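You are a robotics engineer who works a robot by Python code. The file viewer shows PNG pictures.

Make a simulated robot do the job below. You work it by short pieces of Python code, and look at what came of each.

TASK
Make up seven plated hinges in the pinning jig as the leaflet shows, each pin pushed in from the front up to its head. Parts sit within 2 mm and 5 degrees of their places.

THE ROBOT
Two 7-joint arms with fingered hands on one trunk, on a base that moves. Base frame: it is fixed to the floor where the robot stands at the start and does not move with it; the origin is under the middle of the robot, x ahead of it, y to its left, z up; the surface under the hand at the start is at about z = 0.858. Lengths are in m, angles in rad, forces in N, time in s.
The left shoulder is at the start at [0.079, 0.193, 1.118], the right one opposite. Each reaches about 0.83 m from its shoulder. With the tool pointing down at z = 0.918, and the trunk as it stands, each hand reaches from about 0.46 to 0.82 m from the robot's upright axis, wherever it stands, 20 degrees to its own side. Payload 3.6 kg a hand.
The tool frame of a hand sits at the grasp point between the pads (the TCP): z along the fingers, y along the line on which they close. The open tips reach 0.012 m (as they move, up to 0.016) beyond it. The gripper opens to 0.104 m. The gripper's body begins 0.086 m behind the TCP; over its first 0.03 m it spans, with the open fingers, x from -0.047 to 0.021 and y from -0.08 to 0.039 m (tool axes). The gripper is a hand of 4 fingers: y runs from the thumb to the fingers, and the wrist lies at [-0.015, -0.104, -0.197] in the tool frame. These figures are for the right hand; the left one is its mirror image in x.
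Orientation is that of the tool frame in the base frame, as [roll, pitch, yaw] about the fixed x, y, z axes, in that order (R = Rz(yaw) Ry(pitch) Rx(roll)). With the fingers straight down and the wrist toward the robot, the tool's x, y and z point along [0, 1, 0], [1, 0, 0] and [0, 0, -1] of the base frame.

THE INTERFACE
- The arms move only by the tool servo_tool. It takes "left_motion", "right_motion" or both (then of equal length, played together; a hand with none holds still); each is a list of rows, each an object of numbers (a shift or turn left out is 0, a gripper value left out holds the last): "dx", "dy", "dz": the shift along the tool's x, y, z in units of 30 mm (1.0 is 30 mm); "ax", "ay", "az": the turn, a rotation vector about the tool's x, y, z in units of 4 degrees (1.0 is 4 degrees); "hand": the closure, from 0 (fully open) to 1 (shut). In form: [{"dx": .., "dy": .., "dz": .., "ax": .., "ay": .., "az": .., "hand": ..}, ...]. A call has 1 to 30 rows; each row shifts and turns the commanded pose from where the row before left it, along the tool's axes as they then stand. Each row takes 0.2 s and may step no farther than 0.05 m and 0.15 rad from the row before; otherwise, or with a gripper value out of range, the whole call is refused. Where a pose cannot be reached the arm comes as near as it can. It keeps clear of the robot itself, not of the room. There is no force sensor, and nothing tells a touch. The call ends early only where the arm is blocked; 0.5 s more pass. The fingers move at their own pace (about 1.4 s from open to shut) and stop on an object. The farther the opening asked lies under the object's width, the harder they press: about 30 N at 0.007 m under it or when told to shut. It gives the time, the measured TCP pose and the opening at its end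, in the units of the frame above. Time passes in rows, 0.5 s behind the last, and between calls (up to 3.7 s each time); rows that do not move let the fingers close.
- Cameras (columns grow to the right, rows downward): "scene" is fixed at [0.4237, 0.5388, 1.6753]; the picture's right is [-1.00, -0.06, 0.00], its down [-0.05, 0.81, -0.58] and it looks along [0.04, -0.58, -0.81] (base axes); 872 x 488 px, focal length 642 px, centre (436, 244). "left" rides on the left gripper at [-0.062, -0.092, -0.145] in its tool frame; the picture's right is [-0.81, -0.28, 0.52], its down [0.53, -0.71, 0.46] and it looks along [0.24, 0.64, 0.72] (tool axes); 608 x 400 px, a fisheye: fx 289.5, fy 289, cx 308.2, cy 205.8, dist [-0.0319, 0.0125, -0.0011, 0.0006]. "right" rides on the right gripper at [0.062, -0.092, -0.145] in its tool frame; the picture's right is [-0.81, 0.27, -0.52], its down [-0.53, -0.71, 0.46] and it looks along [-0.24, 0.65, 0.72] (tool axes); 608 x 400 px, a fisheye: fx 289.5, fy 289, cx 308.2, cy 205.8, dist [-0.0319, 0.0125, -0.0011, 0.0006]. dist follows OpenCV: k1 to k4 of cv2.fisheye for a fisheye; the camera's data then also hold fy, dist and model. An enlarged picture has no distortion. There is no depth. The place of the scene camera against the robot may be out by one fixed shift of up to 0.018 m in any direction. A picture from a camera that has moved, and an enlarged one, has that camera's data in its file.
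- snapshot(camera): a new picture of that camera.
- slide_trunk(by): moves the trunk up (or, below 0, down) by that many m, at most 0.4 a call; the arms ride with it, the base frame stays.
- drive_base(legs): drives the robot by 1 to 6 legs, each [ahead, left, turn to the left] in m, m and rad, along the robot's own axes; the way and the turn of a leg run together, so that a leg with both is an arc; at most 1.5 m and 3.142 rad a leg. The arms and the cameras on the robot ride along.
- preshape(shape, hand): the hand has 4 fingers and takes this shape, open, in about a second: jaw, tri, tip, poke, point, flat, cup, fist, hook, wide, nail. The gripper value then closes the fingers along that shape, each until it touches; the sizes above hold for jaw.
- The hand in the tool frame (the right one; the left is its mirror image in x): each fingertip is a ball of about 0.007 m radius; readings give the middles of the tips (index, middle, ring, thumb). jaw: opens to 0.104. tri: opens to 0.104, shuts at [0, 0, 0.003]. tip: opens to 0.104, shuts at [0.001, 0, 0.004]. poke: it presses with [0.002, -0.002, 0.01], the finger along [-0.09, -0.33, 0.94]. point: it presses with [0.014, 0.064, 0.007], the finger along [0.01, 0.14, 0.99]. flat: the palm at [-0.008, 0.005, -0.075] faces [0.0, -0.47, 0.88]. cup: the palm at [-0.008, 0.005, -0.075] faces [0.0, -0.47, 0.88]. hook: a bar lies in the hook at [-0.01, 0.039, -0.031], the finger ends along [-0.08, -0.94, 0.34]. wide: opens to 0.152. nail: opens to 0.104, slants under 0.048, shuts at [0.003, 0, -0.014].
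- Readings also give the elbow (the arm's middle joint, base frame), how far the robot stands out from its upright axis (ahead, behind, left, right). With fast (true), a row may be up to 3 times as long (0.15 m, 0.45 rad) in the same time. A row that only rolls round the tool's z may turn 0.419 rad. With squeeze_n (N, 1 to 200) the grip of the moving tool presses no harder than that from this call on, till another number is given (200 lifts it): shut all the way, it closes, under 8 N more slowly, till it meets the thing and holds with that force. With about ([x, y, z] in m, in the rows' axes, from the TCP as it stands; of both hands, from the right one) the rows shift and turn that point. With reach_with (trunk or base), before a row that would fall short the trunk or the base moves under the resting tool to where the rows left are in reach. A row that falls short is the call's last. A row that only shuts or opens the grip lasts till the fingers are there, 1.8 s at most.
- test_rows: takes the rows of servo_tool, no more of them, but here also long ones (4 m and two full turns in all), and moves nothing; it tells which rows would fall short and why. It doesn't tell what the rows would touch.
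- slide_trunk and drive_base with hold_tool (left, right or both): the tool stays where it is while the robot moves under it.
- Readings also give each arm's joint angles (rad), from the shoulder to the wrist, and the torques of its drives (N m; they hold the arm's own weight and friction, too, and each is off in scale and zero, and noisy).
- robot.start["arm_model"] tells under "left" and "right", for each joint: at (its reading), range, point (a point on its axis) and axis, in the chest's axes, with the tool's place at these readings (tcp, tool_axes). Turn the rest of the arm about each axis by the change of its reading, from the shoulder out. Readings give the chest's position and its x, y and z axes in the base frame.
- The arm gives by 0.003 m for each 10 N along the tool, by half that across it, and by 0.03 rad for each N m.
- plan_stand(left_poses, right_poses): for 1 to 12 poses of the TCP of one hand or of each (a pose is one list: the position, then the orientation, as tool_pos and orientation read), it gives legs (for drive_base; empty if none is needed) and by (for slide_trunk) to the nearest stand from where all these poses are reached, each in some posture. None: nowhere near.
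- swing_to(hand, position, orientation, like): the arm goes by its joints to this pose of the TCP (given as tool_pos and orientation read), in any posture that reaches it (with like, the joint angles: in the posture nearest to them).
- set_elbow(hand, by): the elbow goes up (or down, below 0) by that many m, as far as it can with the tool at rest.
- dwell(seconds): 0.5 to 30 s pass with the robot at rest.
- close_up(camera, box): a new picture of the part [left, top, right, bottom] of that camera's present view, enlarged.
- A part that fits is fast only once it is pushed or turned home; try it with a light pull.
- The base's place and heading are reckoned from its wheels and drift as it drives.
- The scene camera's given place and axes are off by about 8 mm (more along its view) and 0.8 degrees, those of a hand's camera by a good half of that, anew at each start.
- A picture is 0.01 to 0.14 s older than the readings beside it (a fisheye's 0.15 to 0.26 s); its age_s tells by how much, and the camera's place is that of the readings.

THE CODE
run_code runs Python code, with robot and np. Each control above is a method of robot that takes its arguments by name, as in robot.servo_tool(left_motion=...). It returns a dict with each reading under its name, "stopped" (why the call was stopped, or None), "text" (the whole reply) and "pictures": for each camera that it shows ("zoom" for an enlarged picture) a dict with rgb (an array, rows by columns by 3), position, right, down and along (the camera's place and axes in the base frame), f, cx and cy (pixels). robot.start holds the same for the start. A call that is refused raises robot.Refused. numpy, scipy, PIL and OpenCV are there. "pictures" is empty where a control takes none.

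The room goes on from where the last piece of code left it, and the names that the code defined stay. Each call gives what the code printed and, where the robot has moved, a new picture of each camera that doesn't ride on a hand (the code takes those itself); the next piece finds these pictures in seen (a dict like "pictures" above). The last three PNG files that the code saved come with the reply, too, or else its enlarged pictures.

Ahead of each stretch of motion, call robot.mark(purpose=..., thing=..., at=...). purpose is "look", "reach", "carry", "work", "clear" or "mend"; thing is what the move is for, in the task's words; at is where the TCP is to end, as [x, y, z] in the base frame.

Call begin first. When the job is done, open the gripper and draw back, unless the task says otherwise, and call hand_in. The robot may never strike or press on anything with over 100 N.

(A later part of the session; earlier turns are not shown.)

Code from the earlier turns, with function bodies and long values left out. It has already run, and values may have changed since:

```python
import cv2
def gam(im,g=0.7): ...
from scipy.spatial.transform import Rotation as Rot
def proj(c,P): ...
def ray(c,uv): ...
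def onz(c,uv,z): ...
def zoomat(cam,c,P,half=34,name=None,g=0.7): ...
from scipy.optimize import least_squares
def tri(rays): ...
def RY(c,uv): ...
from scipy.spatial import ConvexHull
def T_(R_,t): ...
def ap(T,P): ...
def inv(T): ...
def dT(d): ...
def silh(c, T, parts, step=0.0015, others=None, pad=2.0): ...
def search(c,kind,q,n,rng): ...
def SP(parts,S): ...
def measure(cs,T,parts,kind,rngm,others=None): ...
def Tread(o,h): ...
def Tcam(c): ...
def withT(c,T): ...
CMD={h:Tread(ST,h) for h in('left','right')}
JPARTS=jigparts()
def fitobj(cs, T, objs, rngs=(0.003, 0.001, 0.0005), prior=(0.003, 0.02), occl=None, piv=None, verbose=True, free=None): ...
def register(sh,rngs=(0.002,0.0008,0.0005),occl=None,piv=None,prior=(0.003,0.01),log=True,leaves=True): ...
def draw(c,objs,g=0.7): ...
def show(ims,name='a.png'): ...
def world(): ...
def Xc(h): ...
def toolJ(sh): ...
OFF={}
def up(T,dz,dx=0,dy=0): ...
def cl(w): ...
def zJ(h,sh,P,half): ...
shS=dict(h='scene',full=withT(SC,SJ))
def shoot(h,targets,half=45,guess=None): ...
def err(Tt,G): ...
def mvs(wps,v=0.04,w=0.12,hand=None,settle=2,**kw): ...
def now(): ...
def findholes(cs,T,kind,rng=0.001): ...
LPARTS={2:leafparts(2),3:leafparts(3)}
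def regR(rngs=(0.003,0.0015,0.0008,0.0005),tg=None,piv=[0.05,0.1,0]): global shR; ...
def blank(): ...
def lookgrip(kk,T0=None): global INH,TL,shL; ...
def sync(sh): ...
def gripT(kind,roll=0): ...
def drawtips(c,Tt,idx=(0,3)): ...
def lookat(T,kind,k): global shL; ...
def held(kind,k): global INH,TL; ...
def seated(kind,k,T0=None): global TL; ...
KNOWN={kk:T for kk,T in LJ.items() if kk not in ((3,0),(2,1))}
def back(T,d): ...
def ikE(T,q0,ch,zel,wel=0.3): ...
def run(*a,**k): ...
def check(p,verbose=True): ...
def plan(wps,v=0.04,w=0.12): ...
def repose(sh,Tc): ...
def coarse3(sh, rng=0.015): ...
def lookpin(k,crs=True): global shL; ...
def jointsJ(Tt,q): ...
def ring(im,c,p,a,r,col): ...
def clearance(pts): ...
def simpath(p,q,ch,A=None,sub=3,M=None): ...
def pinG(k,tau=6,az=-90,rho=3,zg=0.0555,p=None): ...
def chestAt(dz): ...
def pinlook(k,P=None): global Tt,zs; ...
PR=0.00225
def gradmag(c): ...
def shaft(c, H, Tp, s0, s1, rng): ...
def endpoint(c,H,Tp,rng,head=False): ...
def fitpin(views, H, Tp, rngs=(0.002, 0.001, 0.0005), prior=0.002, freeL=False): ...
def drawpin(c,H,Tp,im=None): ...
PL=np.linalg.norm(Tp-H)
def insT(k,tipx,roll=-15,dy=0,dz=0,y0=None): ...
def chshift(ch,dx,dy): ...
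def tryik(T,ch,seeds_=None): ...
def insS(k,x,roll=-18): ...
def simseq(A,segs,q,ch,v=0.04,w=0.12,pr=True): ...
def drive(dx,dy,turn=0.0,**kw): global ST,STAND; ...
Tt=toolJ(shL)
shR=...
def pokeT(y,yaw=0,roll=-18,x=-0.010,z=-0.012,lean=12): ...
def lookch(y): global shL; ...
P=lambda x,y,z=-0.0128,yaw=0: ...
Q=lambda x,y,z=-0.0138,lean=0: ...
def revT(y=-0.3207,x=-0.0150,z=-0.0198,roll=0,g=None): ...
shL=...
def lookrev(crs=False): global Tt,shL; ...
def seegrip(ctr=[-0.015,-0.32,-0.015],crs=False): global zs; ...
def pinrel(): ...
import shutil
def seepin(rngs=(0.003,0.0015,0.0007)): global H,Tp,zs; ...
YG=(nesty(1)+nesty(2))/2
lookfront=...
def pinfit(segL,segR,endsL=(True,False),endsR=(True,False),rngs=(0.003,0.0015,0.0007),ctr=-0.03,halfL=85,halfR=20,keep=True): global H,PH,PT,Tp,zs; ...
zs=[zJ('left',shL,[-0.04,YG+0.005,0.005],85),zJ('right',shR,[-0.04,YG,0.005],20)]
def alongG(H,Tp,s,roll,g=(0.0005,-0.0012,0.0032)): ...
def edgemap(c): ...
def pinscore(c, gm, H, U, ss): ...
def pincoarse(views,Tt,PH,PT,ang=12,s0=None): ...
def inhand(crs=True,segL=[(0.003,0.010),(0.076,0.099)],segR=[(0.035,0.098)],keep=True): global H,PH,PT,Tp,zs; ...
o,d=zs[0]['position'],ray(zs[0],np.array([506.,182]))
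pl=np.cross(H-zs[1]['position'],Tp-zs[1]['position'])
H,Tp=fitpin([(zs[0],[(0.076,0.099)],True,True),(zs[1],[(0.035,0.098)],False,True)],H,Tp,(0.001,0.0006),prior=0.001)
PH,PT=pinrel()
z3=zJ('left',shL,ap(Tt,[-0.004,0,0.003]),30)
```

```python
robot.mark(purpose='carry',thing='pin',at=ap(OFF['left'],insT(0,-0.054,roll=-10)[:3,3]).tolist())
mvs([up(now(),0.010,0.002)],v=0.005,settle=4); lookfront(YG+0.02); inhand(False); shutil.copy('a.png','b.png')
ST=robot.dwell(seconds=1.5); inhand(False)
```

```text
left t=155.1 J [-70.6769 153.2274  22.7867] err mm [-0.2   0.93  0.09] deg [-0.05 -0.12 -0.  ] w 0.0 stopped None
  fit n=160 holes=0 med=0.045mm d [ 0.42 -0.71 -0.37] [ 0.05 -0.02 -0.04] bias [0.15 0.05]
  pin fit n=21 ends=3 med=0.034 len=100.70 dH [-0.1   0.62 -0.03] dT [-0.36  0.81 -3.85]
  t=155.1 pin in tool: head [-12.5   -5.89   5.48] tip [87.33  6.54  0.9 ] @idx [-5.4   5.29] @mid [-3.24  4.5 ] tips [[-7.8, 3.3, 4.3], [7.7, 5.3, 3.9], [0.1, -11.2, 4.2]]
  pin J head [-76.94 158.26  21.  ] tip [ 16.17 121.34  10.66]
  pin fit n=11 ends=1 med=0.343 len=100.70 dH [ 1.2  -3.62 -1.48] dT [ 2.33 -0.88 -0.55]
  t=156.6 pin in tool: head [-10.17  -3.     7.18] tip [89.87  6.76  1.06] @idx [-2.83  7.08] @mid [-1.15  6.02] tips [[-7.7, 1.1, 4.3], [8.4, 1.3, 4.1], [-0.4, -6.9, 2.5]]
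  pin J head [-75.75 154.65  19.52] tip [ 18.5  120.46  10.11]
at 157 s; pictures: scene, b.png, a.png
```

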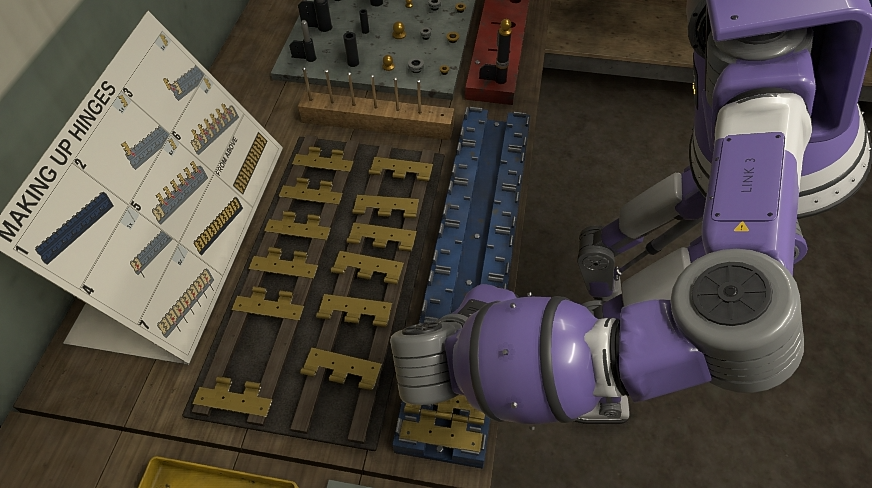

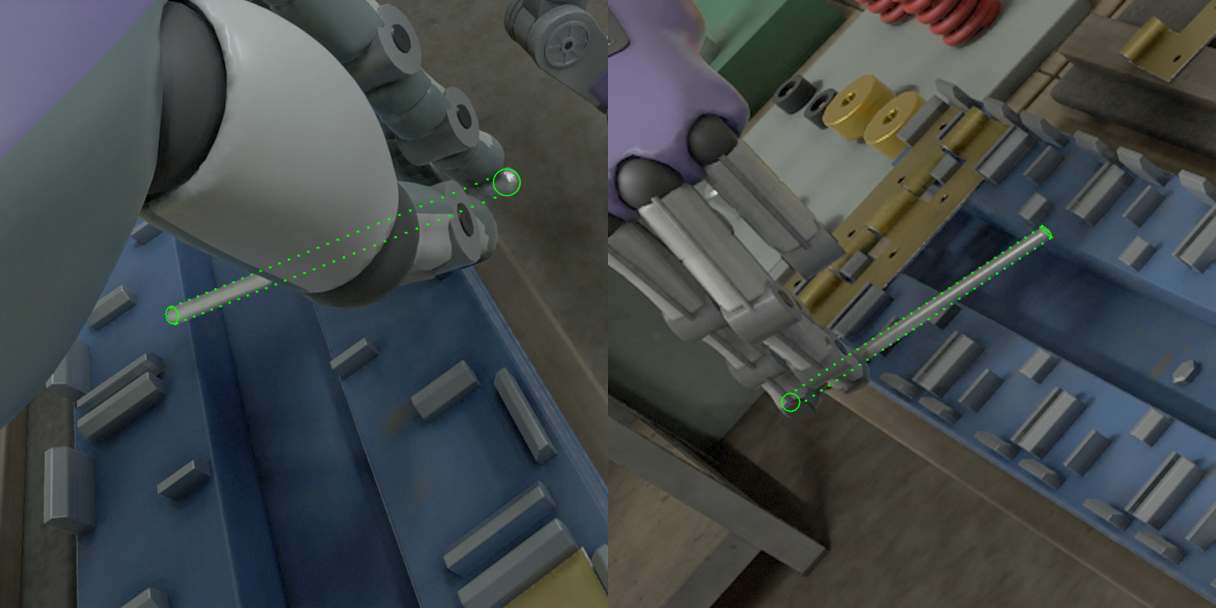

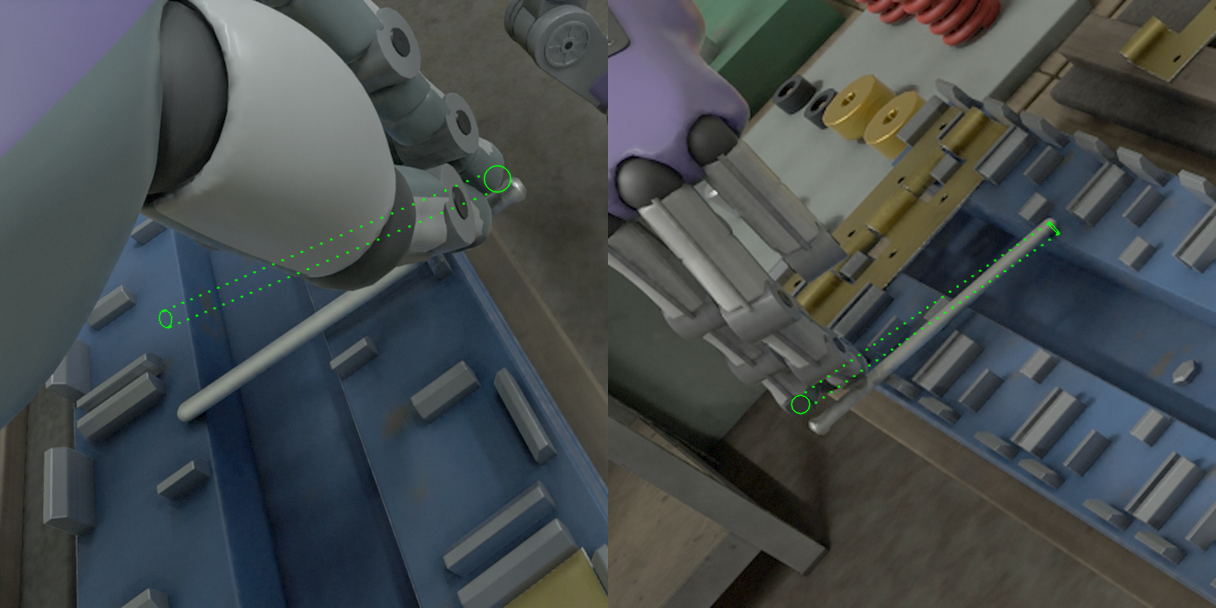

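```python
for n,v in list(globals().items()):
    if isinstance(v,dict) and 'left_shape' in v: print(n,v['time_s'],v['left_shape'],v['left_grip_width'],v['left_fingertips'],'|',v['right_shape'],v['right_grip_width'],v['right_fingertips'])
H=tri([RY(zs[0],(512,191)),RY(zs[1],(819-608,426))]); Tp=tri([RY(zs[0],(184,413)),RY(zs[1],(1052-608,225))]); print(H,Tp); H,Tp=H[0],Tp[0]
H,Tp=fitpin([(zs[0],[(0.045,0.099)],True,True),(zs[1],[(0.005,0.098)],True,True)],H,Tp,(0.002,0.001,0.0006),prior=0.002); pinrel(); print(H*1000,Tp*1000)
show([drawpin(z,H,Tp,draw(z,world())) for z in zs])
```

```text
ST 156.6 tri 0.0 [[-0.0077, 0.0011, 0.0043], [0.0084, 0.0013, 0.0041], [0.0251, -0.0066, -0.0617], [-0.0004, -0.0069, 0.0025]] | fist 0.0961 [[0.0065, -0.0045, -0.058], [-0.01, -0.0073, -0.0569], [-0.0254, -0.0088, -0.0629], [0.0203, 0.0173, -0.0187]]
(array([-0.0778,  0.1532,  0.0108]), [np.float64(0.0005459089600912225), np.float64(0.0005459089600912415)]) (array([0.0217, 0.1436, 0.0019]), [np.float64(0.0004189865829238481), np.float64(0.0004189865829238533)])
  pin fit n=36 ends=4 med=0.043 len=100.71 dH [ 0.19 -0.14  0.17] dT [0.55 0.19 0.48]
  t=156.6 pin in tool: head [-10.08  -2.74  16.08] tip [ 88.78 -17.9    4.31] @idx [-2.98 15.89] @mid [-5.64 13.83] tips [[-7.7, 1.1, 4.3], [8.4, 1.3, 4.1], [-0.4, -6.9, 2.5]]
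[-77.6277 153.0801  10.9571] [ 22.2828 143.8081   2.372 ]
at 157 s; pictures: a.png
```

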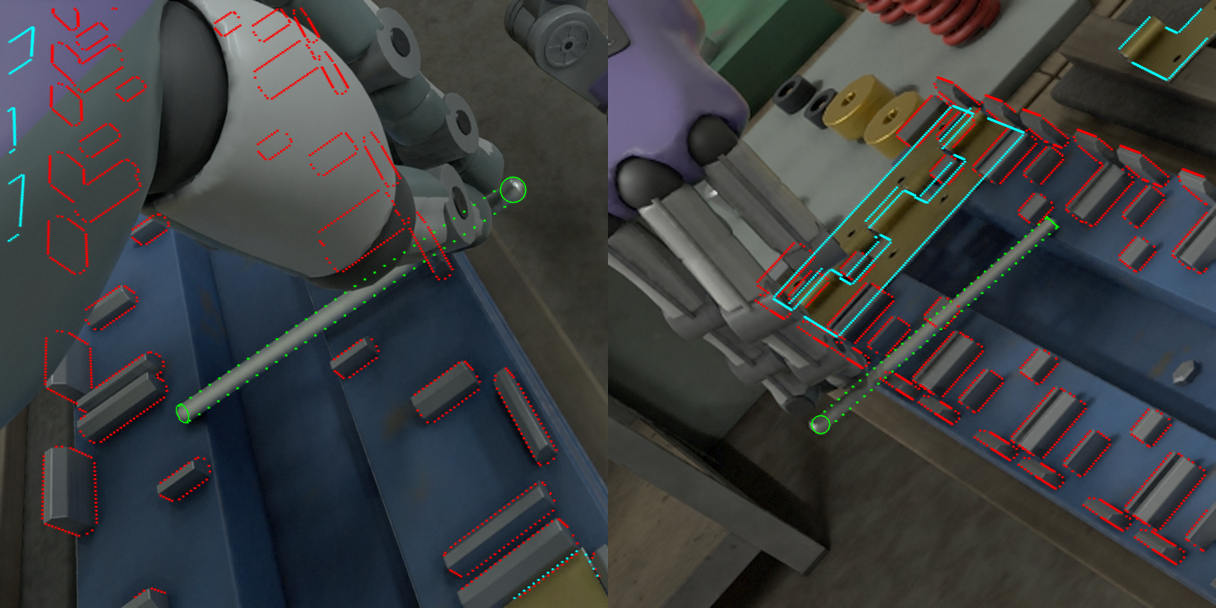

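```python
PING=(H.copy(),Tp.copy())
robot.mark(purpose='look',thing='pin',at=ST['right_tool_pos'])
ST=robot.preshape(shape='nail',hand='right'); 
for w_ in (0.0045,0.0):
    run(pr=[CMD['right']]*2,hr=[cl(w_),None],squeeze_n=5); print(w_,ST['right_grip_width'],ST['right_fingertips'])
a=robot.close_up(camera='right',box=[230,170,350,290])['pictures']['zoom']
Tr=Tread(ST,'right'); c0=robot.snapshot(camera='left')['pictures']['left']; b=zoomat('left',c0,Tr[:3,3],20)
show([gam(a['rgb'],0.55),gam(b['rgb'],0.55)])
```

```text
right t=161.2 J [ -56.0698 -608.3779  194.561 ] err mm [-0.9 -0.6 -0.2] deg [-0.12  0.03 -0.01] w 0.0049 stopped None
0.0045 0.0049 [[0.0037, 0.0097, -0.0145], [-0.0078, -0.004, -0.0474], [-0.025, -0.0069, -0.0545], [0.0033, -0.0101, -0.0156]]
right t=162.4 J [ -56.0698 -608.3779  194.561 ] err mm [-0.9 -0.6 -0.2] deg [-0.12  0.03 -0.01] w 0.0002 stopped None
0.0 0.0002 [[0.0041, 0.0052, -0.0141], [-0.0081, -0.0042, -0.0525], [-0.0243, -0.0071, -0.0594], [0.002, -0.0059, -0.0149]]
at 163 s; pictures: scene, a.png
```

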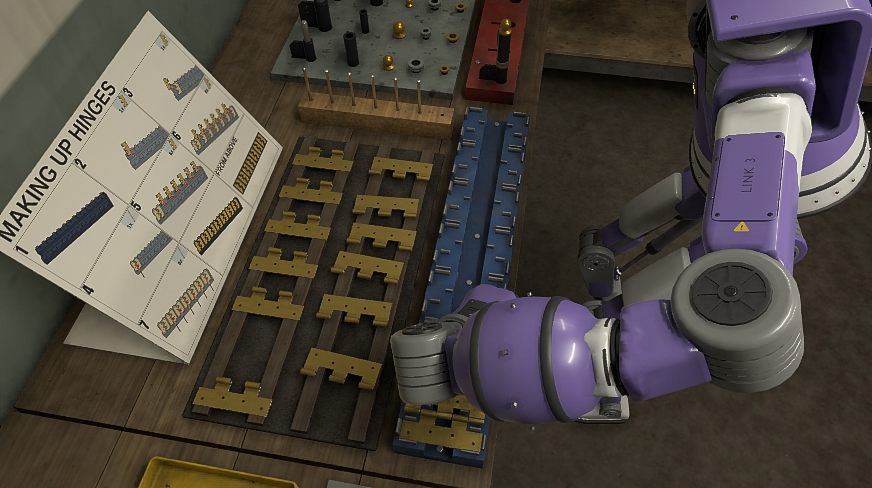

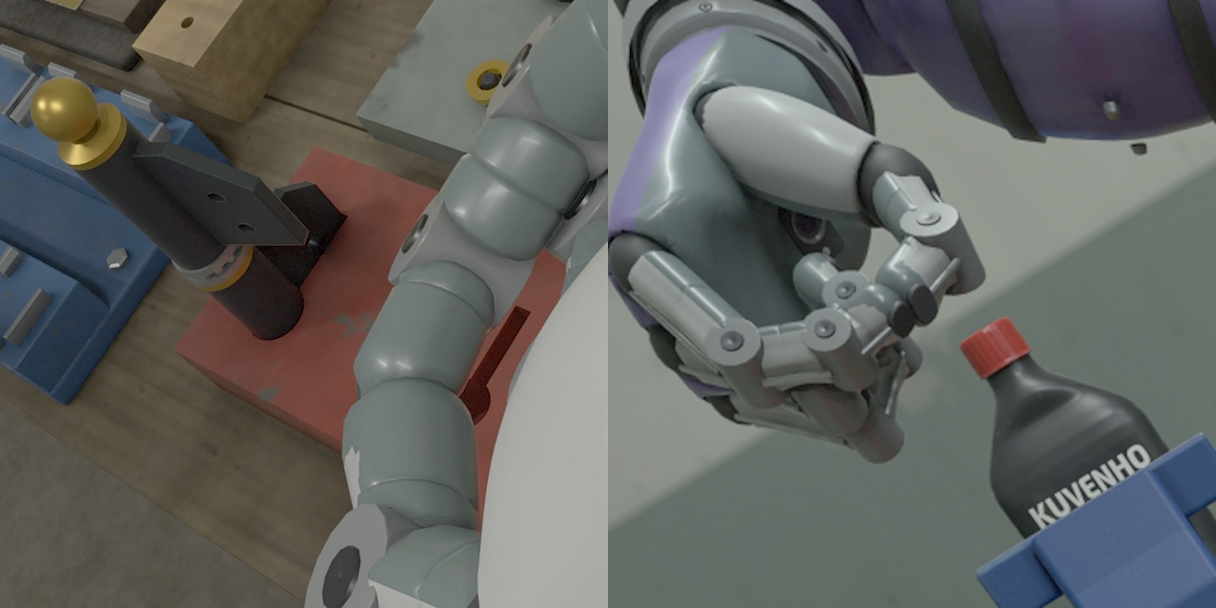

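```python
NAIL=np.array([-0.003,-0.0003,-0.0113]); H,Tp=PING
G=alongG(H,Tp,0.0135,-10,g=NAIL)
robot.mark(purpose='mend',thing='pin',at=ap(OFF['left'],G[:3,3]).tolist())
mvs([up(G,0.042)],v=0.015,settle=0); ST=robot.preshape(shape='nail',hand='left')
run(pl=[CMD['left']],hl=[cl(0.0145)],squeeze_n=5)
mvs([(up(G,0.007),0.012)]); lookfront(YG+0.02); err(Tt,G)
zs=[zJ('left',shL,ap(Tt,[0.03,0,-0.008]),100),zJ('right',shR,ap(Tt,[0.035,0,-0.008]),20)]
show([drawpin(z,H,Tp,drawtips(z,Tt,(0,3))) for z in zs]); print(ST['left_fingertips'])
```

```text
left t=164.6 J [-68.1325 148.9718  36.3744] err mm [-0.9  -2.32 -1.55] deg [-0.24  0.11  0.09] w 0.0 stopped None
left t=168.1 J [-67.9456 149.0946  36.4743] err mm [-0.7  -2.22 -1.45] deg [-0.24  0.11  0.09] w 0.0155 stopped None
left t=169.7 J [-67.1617 152.1817   1.0784] err mm [ 0.55  0.51 -1.85] deg [-0.16  0.21 -0.14] w 0.0152 stopped None
  fit n=120 holes=0 med=0.021mm d [-0.01 -0.39  1.38] [ 0.03 -0.13  0.1 ] bias [0.2  0.02]
  at [-62.38 149.81   4.21] off goal mm [0.03 0.45 5.69] deg [-0.03  0.13 -0.1 ]
[[-0.0031, 0.0144, -0.0139], [0.0083, -0.0042, -0.0468], [0.0246, -0.0071, -0.0547], [-0.0027, -0.0148, -0.0153]]
at 170 s; pictures: scene, a.png
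```

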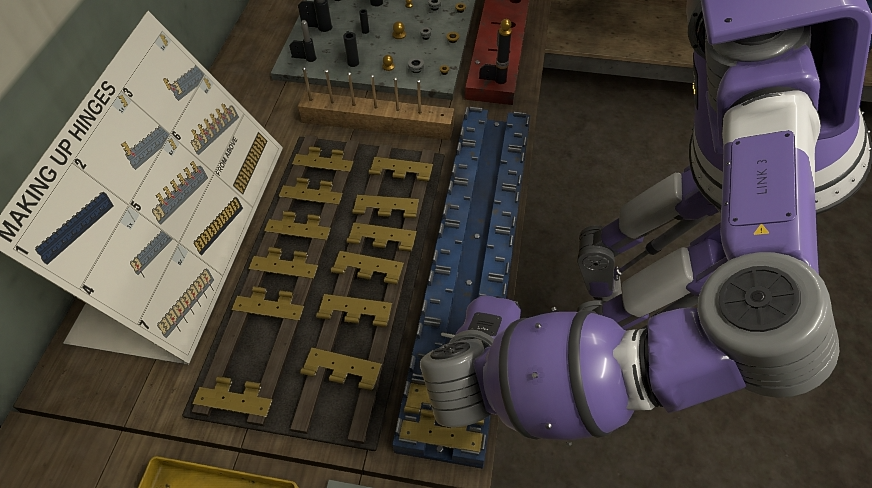

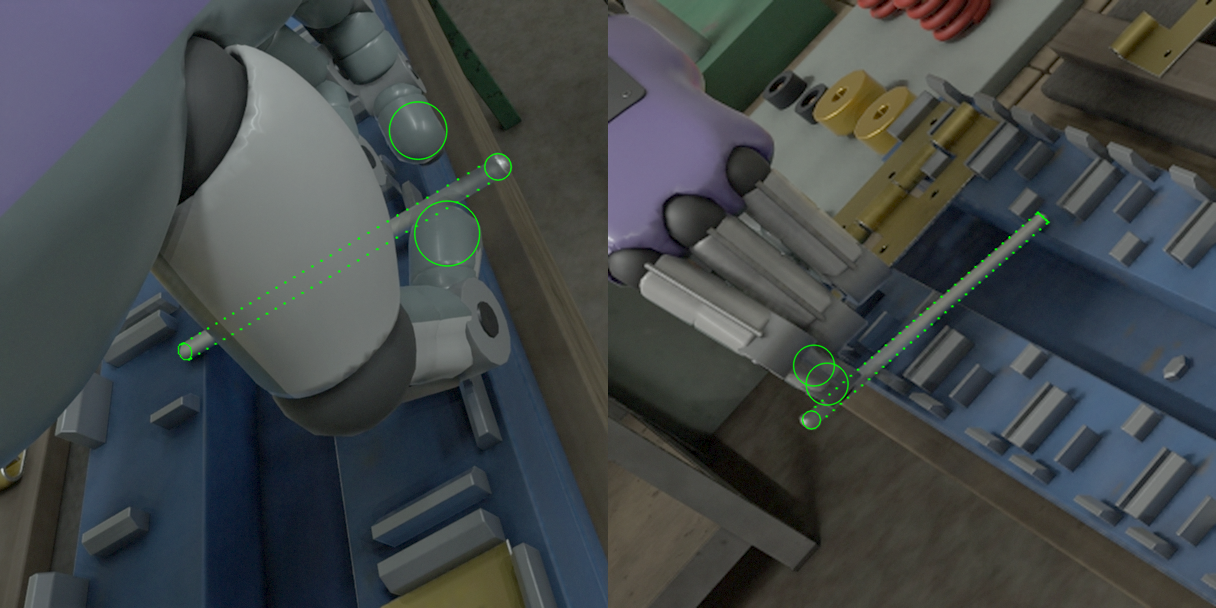

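```python
mvs([G],v=0.004); lookfront(YG+0.02); err(Tt,G); print('pin in tool',ap(inv(Tt),H+(Tp-H)/PL*0.0135)*1000)
dz=(ap(inv(Tt),H+(Tp-H)/PL*0.0135)-NAIL)
if abs(dz[2])<0.0012 and abs(dz[1])<0.002:
    run(pl=[CMD['left']]*3,hl=[1.0,None,None],squeeze_n=5)
    lookfront(YG+0.02); print(ST['left_fingertips'])
    zs=[zJ('left',shL,ap(Tt,[0.03,0,-0.008]),100),zJ('right',shR,ap(Tt,[0.035,0,-0.008]),20),zJ('scene',shS,ap(Tt,[0.05,0,-0.008]),41)]
    ims=[drawpin(z,H,Tp) for z in zs]; show(ims[:2]+[ims[2][:,200:700]])
```

```text
left t=170.8 J [-66.8022 151.6315  -4.3232] err mm [ 0.93  0.33 -1.55] deg [-0.02 -0.28 -0.09] w 0.0151 stopped None
  fit n=126 holes=0 med=0.027mm d [-0.39  0.56 -1.92] [-0.22  0.35  0.04] bias [0.17 0.05]
  at [-62.02 148.82   0.25] off goal mm [ 0.39 -0.54  1.73] deg [ 0.22 -0.35 -0.04]
pin in tool [-3.2334 -1.145  -9.6712]
at 171 s; pictures: scene, 1009_zoom.png, 1010_zoom.png, 1011_zoom.png
```

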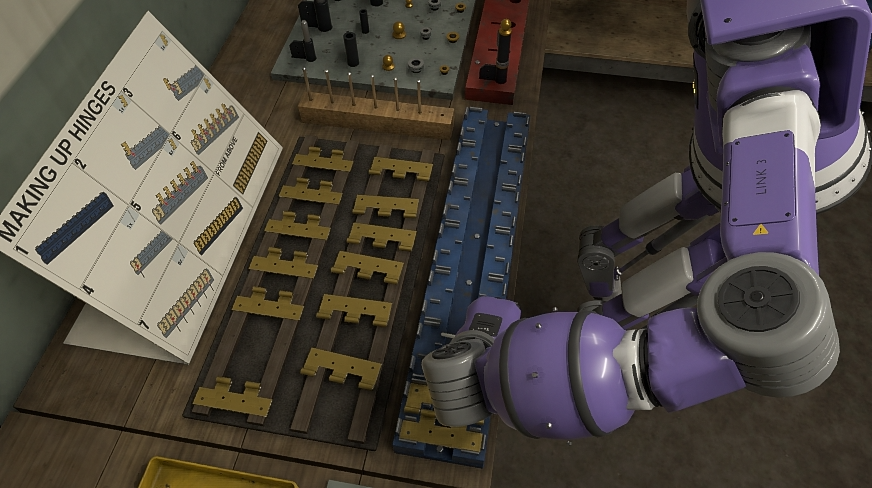

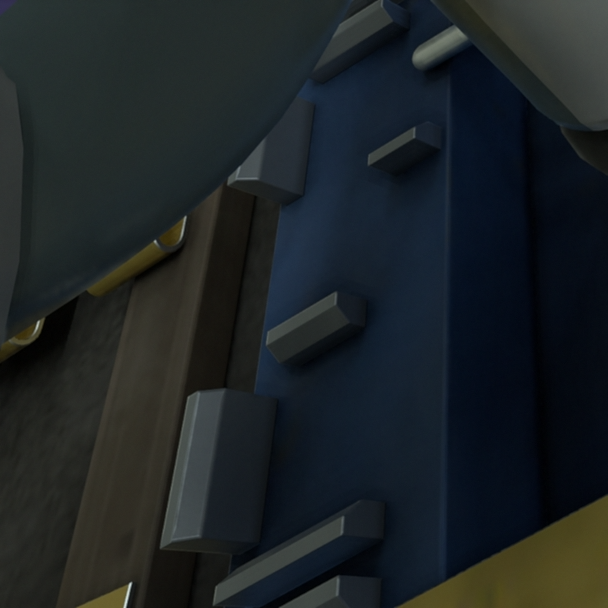

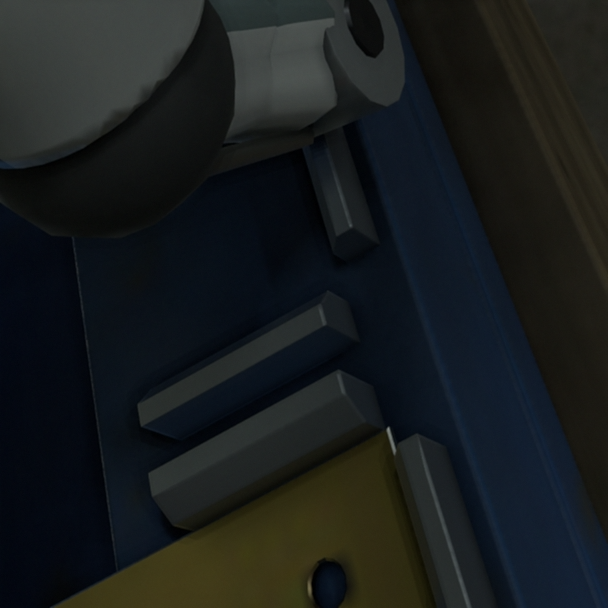

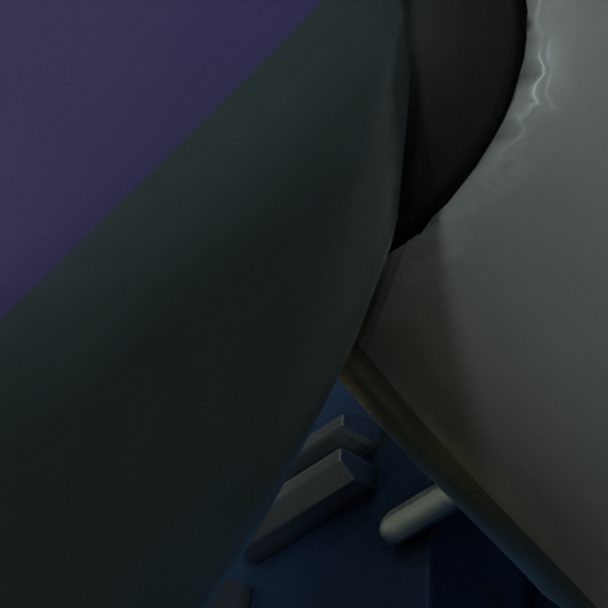

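```python
PIX=[(135,350),(215,350),(295,350),(375,350),(350,275),(345,195),(430,290),(320,115)]
def lookL(crs=False,piv=None,rngs=None,occl=None,prior=(0.004,0.015),pix=PIX,rng=0.012):
    global shL,Tt
    c0=robot.snapshot(camera='left')['pictures']['left']; c0=withT(c0,now()@Xc('left')); tg=[]
    for uv in pix:
        for du in ((0,0),(-30,0),(30,0),(0,30),(0,-30)):
            P=onz(c0,np.array(uv,float)+du,-0.003)
            if -0.058<P[0]<0.33 and abs(P[1])<0.3 and (P-c0['position'])@c0['along']>0: tg.append(onz(c0,np.array(uv,float),-0.003)); break
    tg=[P for P in tg if (P-c0['position'])@c0['along']>0]
    shL=shoot('left',tg,48)
    if crs: coarse3(shL,rng)
    register(shL,rngs or ((0.004,0.002,0.001,0.0005) if crs else (0.003,0.0015,0.0008,0.0005)),piv=now()[:3,3] if piv is None else piv,prior=prior,occl=occl); sync(shL); Tt=toolJ(shL)
lookL(); err(Tt,G); print('pin in tool',ap(inv(Tt),H+(Tp-H)/PL*0.0135)*1000)
ims=[cv2.resize(drawpin(z,H,Tp,draw(z,world())),(456,456),interpolation=cv2.INTER_AREA) for z in shL['t']]; print(len(ims)); show(ims[:4]); 
```

```text
fit n=160 holes=1 med=0.129mm d [-1.04  0.63 -0.29] [ 0.71  0.08 -0.57] bias [0.12 0.18]
  at [-60.98 148.2    0.55] off goal mm [ 1.43 -1.16  2.03] deg [-0.49 -0.43  0.54]
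pin in tool [-4.2509 -1.637  -9.4188]
3
at 171 s; pictures: a.png
```

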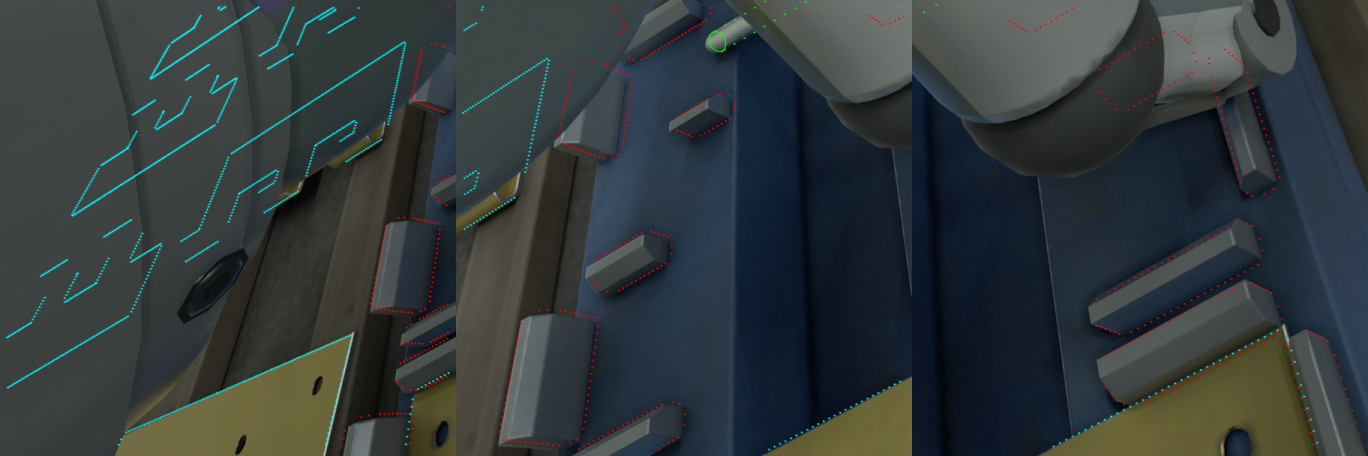

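```python
print(JPARTS.shape,[np.array(p).shape for p in LPARTS[3]])
```

```text
(84, 10, 3) [(8, 3), (8, 3), (40, 3), (8, 3), (40, 3), (8, 3), (40, 3)]
at 171 s; pictures: none, as the robot has not moved
```

```python
search_old=search
def search(c,kind,q,n,rng):
    if '_rgbf' not in c:
        f=cv2.GaussianBlur(c['rgb'].astype(np.float32),(0,0),0.6); c['_rgbf']=f; f=cv2.GaussianBlur(f,(0,0),0.6)
        c['_njig']=(f[...,0]-f[...,2])/(f[...,0]+f[...,2]+8); y=(f[...,0]+f[...,1])/2; c['_nleaf']=(y-f[...,2])/(y+f[...,2]+8)
    if kind!='jig': return search_old(c,kind,q,n,rng)
    im=c['_njig']; ts=np.arange(-rng-3,rng+3.01,0.5); tn=np.c_[-n[:,1],n[:,0]]
    def samp(im,q,ts): return np.mean([cv2.remap(im,(q[:,0,None]+a*tn[:,0,None]+n[:,0,None]*ts).astype(np.float32),(q[:,1,None]+a*tn[:,1,None]+n[:,1,None]*ts).astype(np.float32),cv2.INTER_LINEAR,borderMode=cv2.BORDER_REPLICATE) for a in (-1.5,0,1.5)],0)
    pr=samp(im,q,ts); g=pr[:,:-4]-pr[:,4:]; tg=ts[2:-2]; gi=g[:,4:-4]*np.exp(-0.5*(tg[4:-4]/(rng*1.2))**2); k=gi.argmax(1)+4; I=np.arange(len(q))
    wv=np.stack([np.maximum(g[I,k+d]-0.4*g[I,k],0) for d in range(-4,5)],1); off=tg[k]+0.5*(wv@np.arange(-4,5))/(wv.sum(1)+1e-6)
    vin=pr[I,k+2-5]; vout=pr[I,k+2+5]; ok=(vin>-0.13)&(vin<0.12)&(vout<vin-0.09)&(vout<-0.13)
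    q1=q+n*off[:,None]; t2=np.arange(-3,3.01,0.5); C=samp(c['_rgbf'],q1,t2); ci,co=C[:,:2].mean(1),C[:,-2:].mean(1); d=ci-co
    al=np.clip(((C-co[:,None])*d[:,None]).sum(-1)/((d*d).sum(-1)[:,None]+1e-6),0,1); o2=np.clip((al.sum(1)-6.5)*0.5,-1.5,1.5); off=off+o2
    ok&=(np.abs(off)<rng)&(np.linalg.norm(d,axis=1)>6)
    return q+n*off[:,None],ok
lookL(); err(Tt,G); print('pin in tool',ap(inv(Tt),H+(Tp-H)/PL*0.0135)*1000)
ims=[cv2.resize(drawpin(z,H,Tp,draw(z,world(),0.5)),(560,560),interpolation=cv2.INTER_AREA) for z in shL['t']]; show(ims[:4])
lookfront(YG+0.02); err(Tt,G)
```

```text
fit n=185 holes=1 med=0.143mm d [ 0.28 -0.06  0.14] [-0.18  0.05  0.02] bias [0.1 0.2]
  at [-61.26 148.26   0.41] off goal mm [ 1.15 -1.1   1.89] deg [-0.31 -0.48  0.52]
pin in tool [-3.9737 -1.605  -9.5665]
  fit n=150 holes=0 med=0.056mm d [ 0.23 -0.09  0.41] [-0.51  0.35  0.13] bias [0.21 0.07]
  at [-61.49 148.42  -0.18] off goal mm [ 0.92 -0.94  1.29] deg [ 0.2  -0.83  0.38]
at 171 s; pictures: a.png
```

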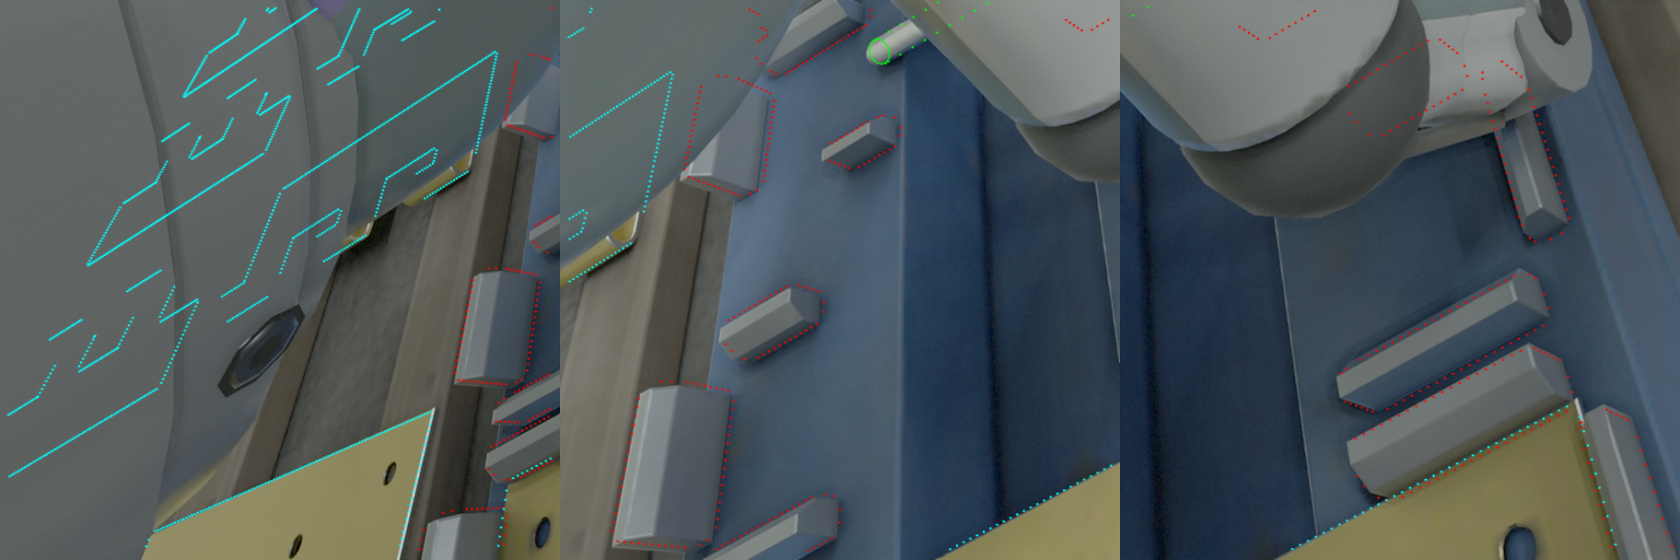

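```python
lookL(); base=Tcam(shL['full'])
for i,t in enumerate(shL['t']): print(i,t['f'],t['cx'],t['cy'],t['rgb'].shape,[ (m[1].shape[0]) for m in measure([t],np.eye(4),JPARTS,'jig',0.002)], len(silh(t,np.eye(4),JPARTS)))
T=fitobj(shL['t'],np.eye(4),[('jig',np.eye(4))],(0.003,0.002,0.001,0.0005),(0.004,0.02),piv=G[:3,3])
register(shL,(0.003,0.002,0.001,0.0005),piv=G[:3,3],prior=(0.004,0.02),leaves=False); err(toolJ(shL),G)
ims=[]
for z in shL['t']:
    im=draw(z,world(),0.5)
    for c,S,tg,sc in measure([z],np.eye(4),JPARTS,'jig',0.001):
        for q in tg: cv2.circle(im,(int(q[0]*16),int(q[1]*16)),24,(0,255,0),-1,cv2.LINE_AA,4)
    ims.append(im)
show(ims)
```

```text
fit n=189 holes=1 med=0.149mm d [-0.08  0.11 -0.78] [ 0.49 -0.39 -0.12] bias [0.09 0.15]
0 778.2 986.2 -271.2 (608, 608, 3) [25] 101
1 1112.2 761.0 -389.5 (608, 608, 3) [28] 150
2 1303.4 377.9 -452.9 (608, 608, 3) [41] 137
  fit n=72 holes=0 med=0.032mm d [ 0.64 -0.58 -0.12] [-0.14 -0.21  0.51] bias [0.   0.09]
  fit n=72 holes=0 med=0.032mm d [ 0.64 -0.58 -0.12] [-0.14 -0.21  0.51] bias [0.   0.09]
  at [-62.04 148.89   0.71] off goal mm [ 0.37 -0.46  2.19] deg [-0.14 -0.23 -0.  ]
at 171 s; pictures: a.png
```

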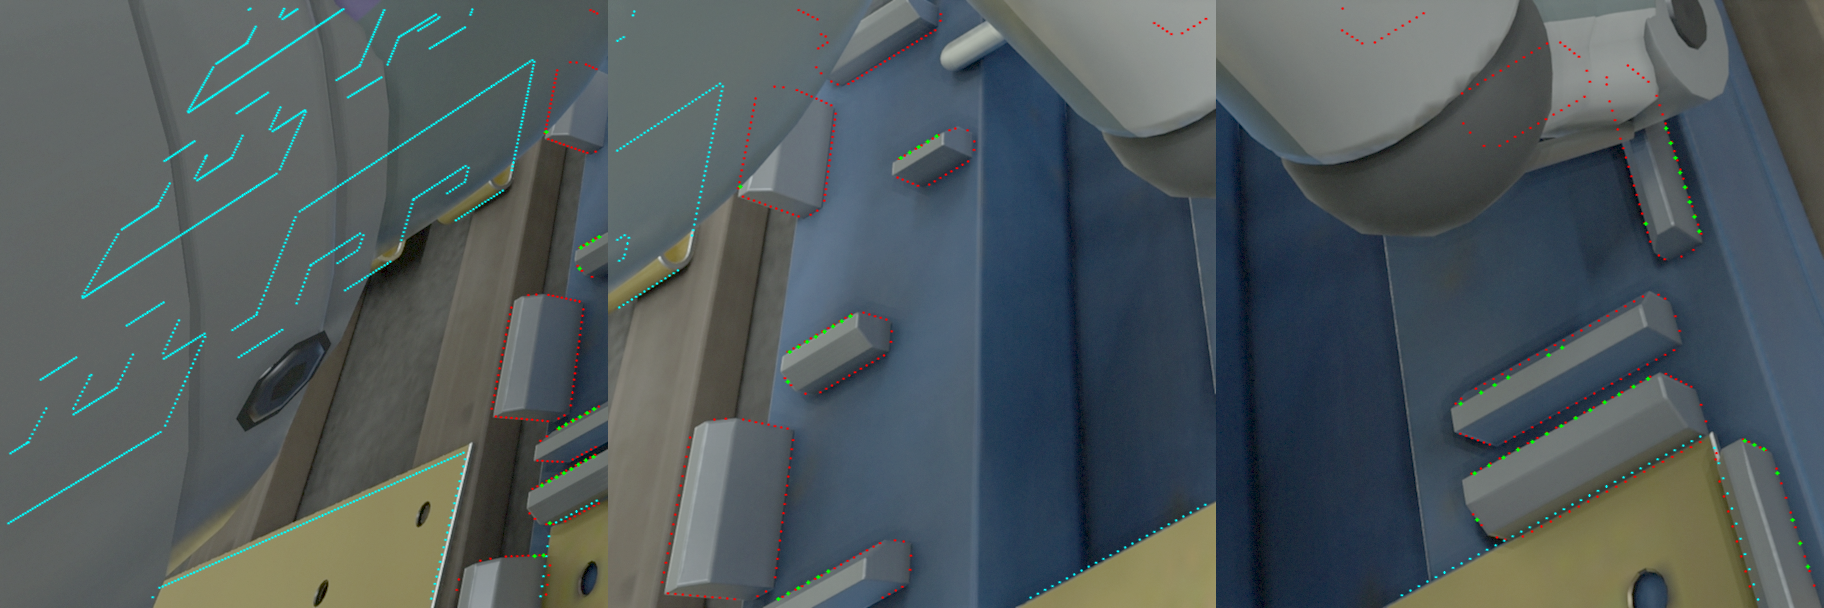

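```python
EDG=[]  # (part, A, B, n1, n2)
for n_,V in enumerate(JPARTS):
    cen=V.mean(0); F=[]
    for i in range(5):
        j=(i+1)%5; nn=np.cross(V[j]-V[i],V[i+5]-V[i]); nn/=np.linalg.norm(nn); F.append(nn*np.sign(nn@(V[i]-cen)))
    a=V[0]-V[5]; a/=np.linalg.norm(a)
    for i in range(5):
        j=(i+1)%5; EDG.append((n_,V[i],V[i+5],F[i-1],F[i]))
        EDG.append((n_,V[i],V[j],F[i],a)); EDG.append((n_,V[i+5],V[j+5],F[i],-a))
ES=[]
for n_,A,B_,n1,n2 in EDG:
    Lm=np.linalg.norm(B_-A)
    if Lm<0.0028: continue
    m=max(1,int((Lm-0.0016)/0.002))
    for t in (np.arange(m)+0.5)/m*(1-0.0016/Lm)+0.0008/Lm: ES.append(np.r_[n_,A+(B_-A)*t,(B_-A)/Lm,n1,n2])
for x in (-0.018,0.018):
    for y in np.arange(-0.298,0.3,0.005): ES.append(np.r_[-1,x,y,0,0,1,0,0,0,1,0,0,1])
ES=np.array(ES); JCEN=JPARTS.mean(1)
def measure2(cs,rng,others=None):
    out=[]
    oc=[ap(T,V) for k,T in KNOWN.items() if k[1]>=10 for V in LPARTS[k[0]]]+list(others or [])
    for c in cs:
        h,w=c['rgb'].shape[:2]; P=ES[:,1:4]; V=c['position']-P; dep=-V@c['along']; q=proj(c,P); Vn=V/np.linalg.norm(V,axis=1)[:,None]
        ok=(dep>0.03)&(q[:,0]>10)&(q[:,0]<w-11)&(q[:,1]>10)&(q[:,1]<h-11)&(np.maximum((ES[:,7:10]*Vn).sum(1),(ES[:,10:13]*Vn).sum(1))>0.15)
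        # drop edges beside a face seen nearly edge-on
        d1,d2=(ES[:,7:10]*Vn).sum(1),(ES[:,10:13]*Vn).sum(1); ok&=~(((d1>-0.02)&(d1<0.15))|((d2>-0.02)&(d2<0.15)))
        I=np.where(ok)[0]
        if len(I)==0: continue
        q=q[I]; keep=np.ones(len(I),bool); dist_=np.linalg.norm(V[I],axis=1)
        cq=proj(c,JCEN); near=np.where(((JCEN-c['position'])@c['along']>0.04)&(cq[:,0]>-150)&(cq[:,0]<w+150)&(cq[:,1]>-150)&(cq[:,1]<h+150))[0]
        for n_,W_ in [(n_,JPARTS[n_]) for n_ in near]+[(-2,W_) for W_ in oc]:
            if ((W_-c['position'])@c['along']).min()<0.02: continue
            E=ConvexHull(proj(c,W_)).equations; ins=((q@E[:,:2].T+E[:,2]).max(1)<4)&(ES[I,0]!=n_)
            if n_>=0: ins&=(dist_>np.linalg.norm(JCEN[n_]-c['position'])-0.008)
            keep&=~ins
        I=I[keep]; q=q[keep]
        if len(I)==0: continue
        t=proj(c,ES[I,1:4]+ES[I,4:7]*0.001)-q; tl=np.linalg.norm(t,axis=1); t/=tl[:,None]; n=np.c_[-t[:,1],t[:,0]]; sc=c['f']/np.median(dep[I]); r=max(2.0,rng*sc)
        if '_lg' not in c: c['_lg']=np.log(cv2.GaussianBlur(c['rgb'].astype(np.float32),(0,0),0.8)+10)
        ts=np.arange(-r-3,r+3.01,0.5); pr=np.mean([cv2.remap(c['_lg'],(q[:,0,None]+a*t[:,0,None]+n[:,0,None]*ts).astype(np.float32),(q[:,1,None]+a*t[:,1,None]+n[:,1,None]*ts).astype(np.float32),cv2.INTER_LINEAR,borderMode=cv2.BORDER_REPLICATE) for a in (-2,0,2)],0)
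        g=np.linalg.norm(pr[:,4:]-pr[:,:-4],axis=-1); tg=ts[2:-2]; k=(g[:,3:-3]*np.exp(-0.5*(tg[3:-3]/(r*1.0))**2)).argmax(1)+3; J=np.arange(len(I))
        wv=np.stack([np.maximum(g[J,k+d]-0.5*g[J,k],0) for d in range(-3,4)],1); off=tg[k]+0.5*(wv@np.arange(-3,4))/(wv.sum(1)+1e-9)
        ok=(g[J,k]>0.09)&(np.abs(off)<r)&(g[J,k]>1.15*np.maximum(g[J,k-3],g[J,k+3]))&(tl>0.25*sc*0.001)
        if ok.sum(): out.append((c,ES[I[ok],1:4],(q+n*off[:,None])[ok],n[ok],sc))
    return out
def fitobj(cs,T,objs,rngs=(0.003,0.001,0.0005),prior=(0.003,0.02),occl=None,piv=None,verbose=True,free=None):
    T0=T.copy(); piv=np.zeros(3) if piv is None else np.asarray(piv); Pv=T_(np.eye(3),piv)
    pr_=np.r_[[prior[0]]*3,[prior[1]]*3] if len(prior)==2 else np.array(prior); hasj=any(k=='jig' for k,_ in objs)
    for rg in rngs:
        E=[];Hs=[]
        for kind,Tl in objs:
            parts=JPARTS if kind=='jig' else LPARTS[kind]; wt=0.5 if (hasj and kind!='jig') else 1.0
            for c,S,tg,sc in measure(cs,T@Tl,parts,'jig' if kind=='jig' else 'leaf',rg,others=occl): E.append((c,ap(Tl,SP(parts,S)),tg,S[:,4:6],sc,int(kind=='jig'),wt))
            if kind!='jig':
                for c,hp,uv in findholes(cs,T@Tl,kind,rg): Hs.append((c,ap(Tl,hp),uv,c['f']/((ap(T@Tl,hp)-c['position'])@c['along'])/wt))
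            elif rg<=0.002:
                c2=[withT(c,inv(T)@Tcam(c)) for c in cs]
                for c,P,tg,n,sc in measure2(c2,rg,occl): E.append((withT(c,T@Tcam(c)),P,tg,n,sc,2,1.0))
        sg=max(0.0001,rg*0.15)
        def rs(x):
            Tx=T@Pv@dT(x[:6])@inv(Pv); D=inv(Pv)@inv(T0)@Tx@Pv; b=np.r_[x[6:],0]
            r=[(((proj(c,ap(Tx,P))-tg)*n).sum(1)/sc-b[j])/sg*wt for c,P,tg,n,sc,j,wt in E]
            r+=[np.repeat((proj(c,ap(Tx,P))-uv)/sc/sg*1.5,6) for c,P,uv,sc in Hs]
            r.append(np.repeat(np.r_[D[:3,3],Rot.from_matrix(D[:3,:3]).as_rotvec()]/pr_,4)); r.append(np.repeat(x[6:]/0.0003,4))
            return np.concatenate(r)
        s=least_squares(rs,np.zeros(8),loss='soft_l1' if rg>0.0011 else 'cauchy',x_scale=0.001); T=T@Pv@dT(s.x[:6])@inv(Pv)
    D=inv(Pv)@inv(T0)@T@Pv; sd=np.sqrt(np.diag(np.linalg.inv(s.jac.T@s.jac)))[:3]*3000
    if verbose: print('  fit n=%d holes=%d med=%.3fmm'%(sum(len(e[1]) for e in E),len(Hs),np.median(np.abs(s.fun))*sg*1000),'d',np.round(D[:3,3]*1000,2),np.round(np.degrees(Rot.from_matrix(D[:3,:3]).as_rotvec()),2),'sd',np.round(sd,2))
    return T
for lv in (False,True):
    register(shL,(0.002,0.001,0.0007,0.0005),piv=G[:3,3],prior=(0.004,0.02),leaves=lv); err(toolJ(shL),G)
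ims=[]
for z in shL['t']:
    im=draw(z,world(),0.5)
    for c,P,tg,n,sc in measure2([z],0.0006):
        for q in tg: cv2.circle(im,(int(q[0]*16),int(q[1]*16)),24,(0,255,0),-1,cv2.LINE_AA,4)
    ims.append(im)
show(ims)
```

```text
fit n=424 holes=0 med=0.072mm d [ 0.42 -0.27 -0.15] [-0.4  -0.1   0.12] sd [0.22 0.17 0.42]
  at [-62.46 149.14   0.86] off goal mm [-0.05 -0.21  2.34] deg [ 0.25 -0.12 -0.12]
  fit n=468 holes=0 med=0.049mm d [-0.08  0.03  0.31] [-0.14  0.22 -0.04] sd [0.18 0.15 0.31]
  at [-62.38 149.11   0.55] off goal mm [ 0.03 -0.25  2.03] deg [ 0.4  -0.34 -0.08]
at 171 s; pictures: a.png
```

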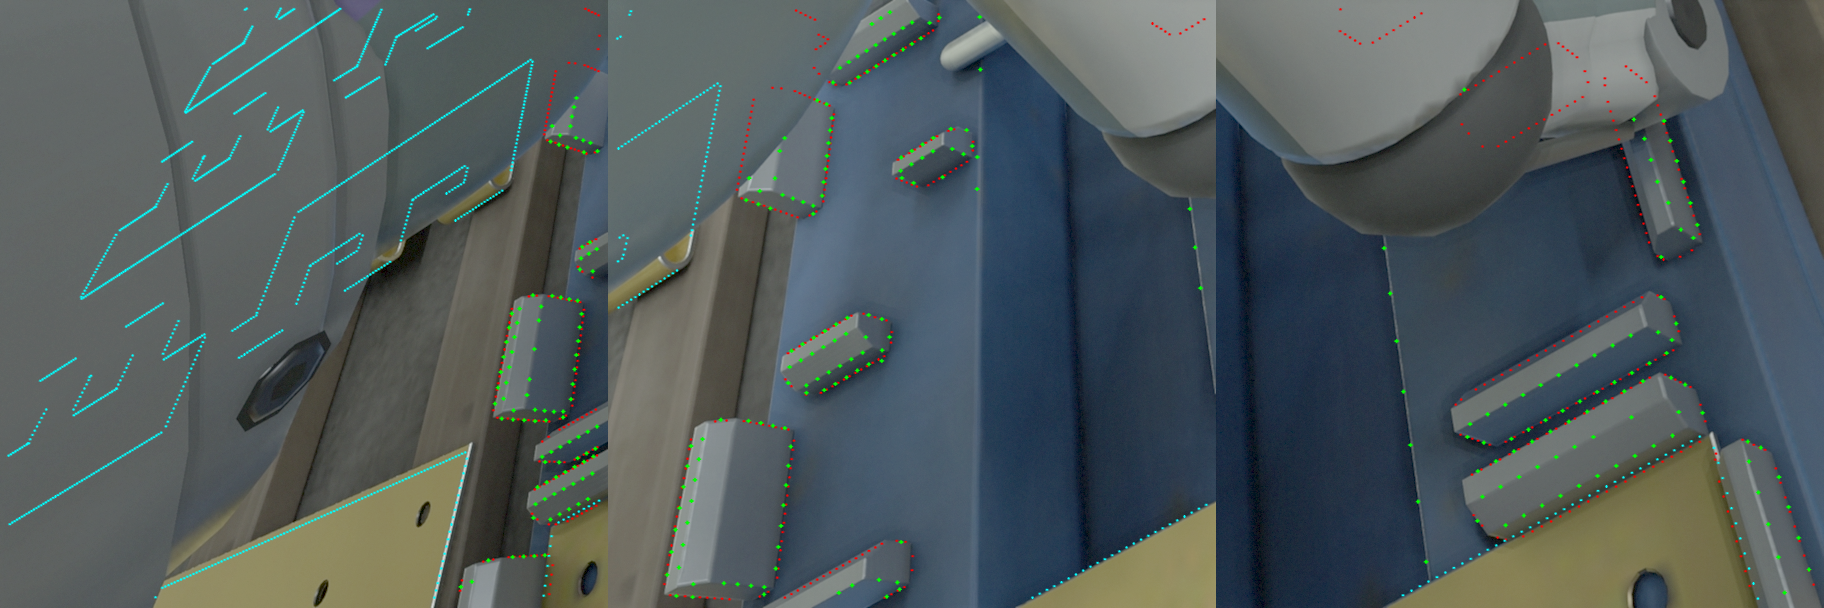

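```python
sync(shL); Tt=toolJ(shL)
TGR=[[0.0,-0.25,0],[0.0,-0.12,0],[0.14,-0.1,-0.014],[0.27,-0.1,-0.014],[0.0,0.0,0],[0.0,0.11,0],[0.0,0.23,0]]
def regR(tg=TGR,hs=[28,25,25,25,22,18,18],crs=False,piv=[0,0.1,0]):
    global shR
    shR=shoot('right',tg,hs)
    if crs: coarse3(shR,0.024)
    register(shR,(0.005,0.003,0.0015,0.001) if crs else (0.002,0.0012,0.0008),piv=piv,prior=(0.008,0.02)); sync(shR)
regR()
zs=[zJ('left',shL,ap(Tt,[0.03,0,-0.008]),100),zJ('right',shR,ap(Tt,[0.035,0,-0.008]),20),zJ('scene',shS,[0.0,0.145,0.003],41)]
H,Tp=fitpin([(zs[0],[(0.004,0.022),(0.09,0.1)],True,True),(zs[1],[(0.03,0.098)],False,True)],H,Tp,(0.002,0.001,0.0006),prior=0.002); pinrel(); print(H*1000,Tp*1000)
ims=[drawpin(z,H,Tp) for z in zs]; show(ims[:2]+[ims[2][:,200:700]])
```

```text
fit n=8804 holes=37 med=0.078mm d [ 0.1  -0.07 -0.13] [-0.01 -0.01 -0.  ] sd [0.02 0.09 0.04]
  pin fit n=23 ends=2 med=0.032 len=100.70 dH [-0.24  0.29  0.08] dT [-0.27  0.01  0.1 ]
  t=170.8 pin in tool: head [-16.61  -1.2   -9.53] tip [84.09 -1.08 -8.99] @idx [-1.19 -9.49] @mid [-1.17 -9.39] tips [[-3.1, 14.4, -13.9], [8.3, -4.2, -46.8], [-2.7, -14.8, -15.3]]
[-77.8722 153.3736  11.0362] [ 22.0085 143.8228   2.4742]
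at 171 s; pictures: a.png
```

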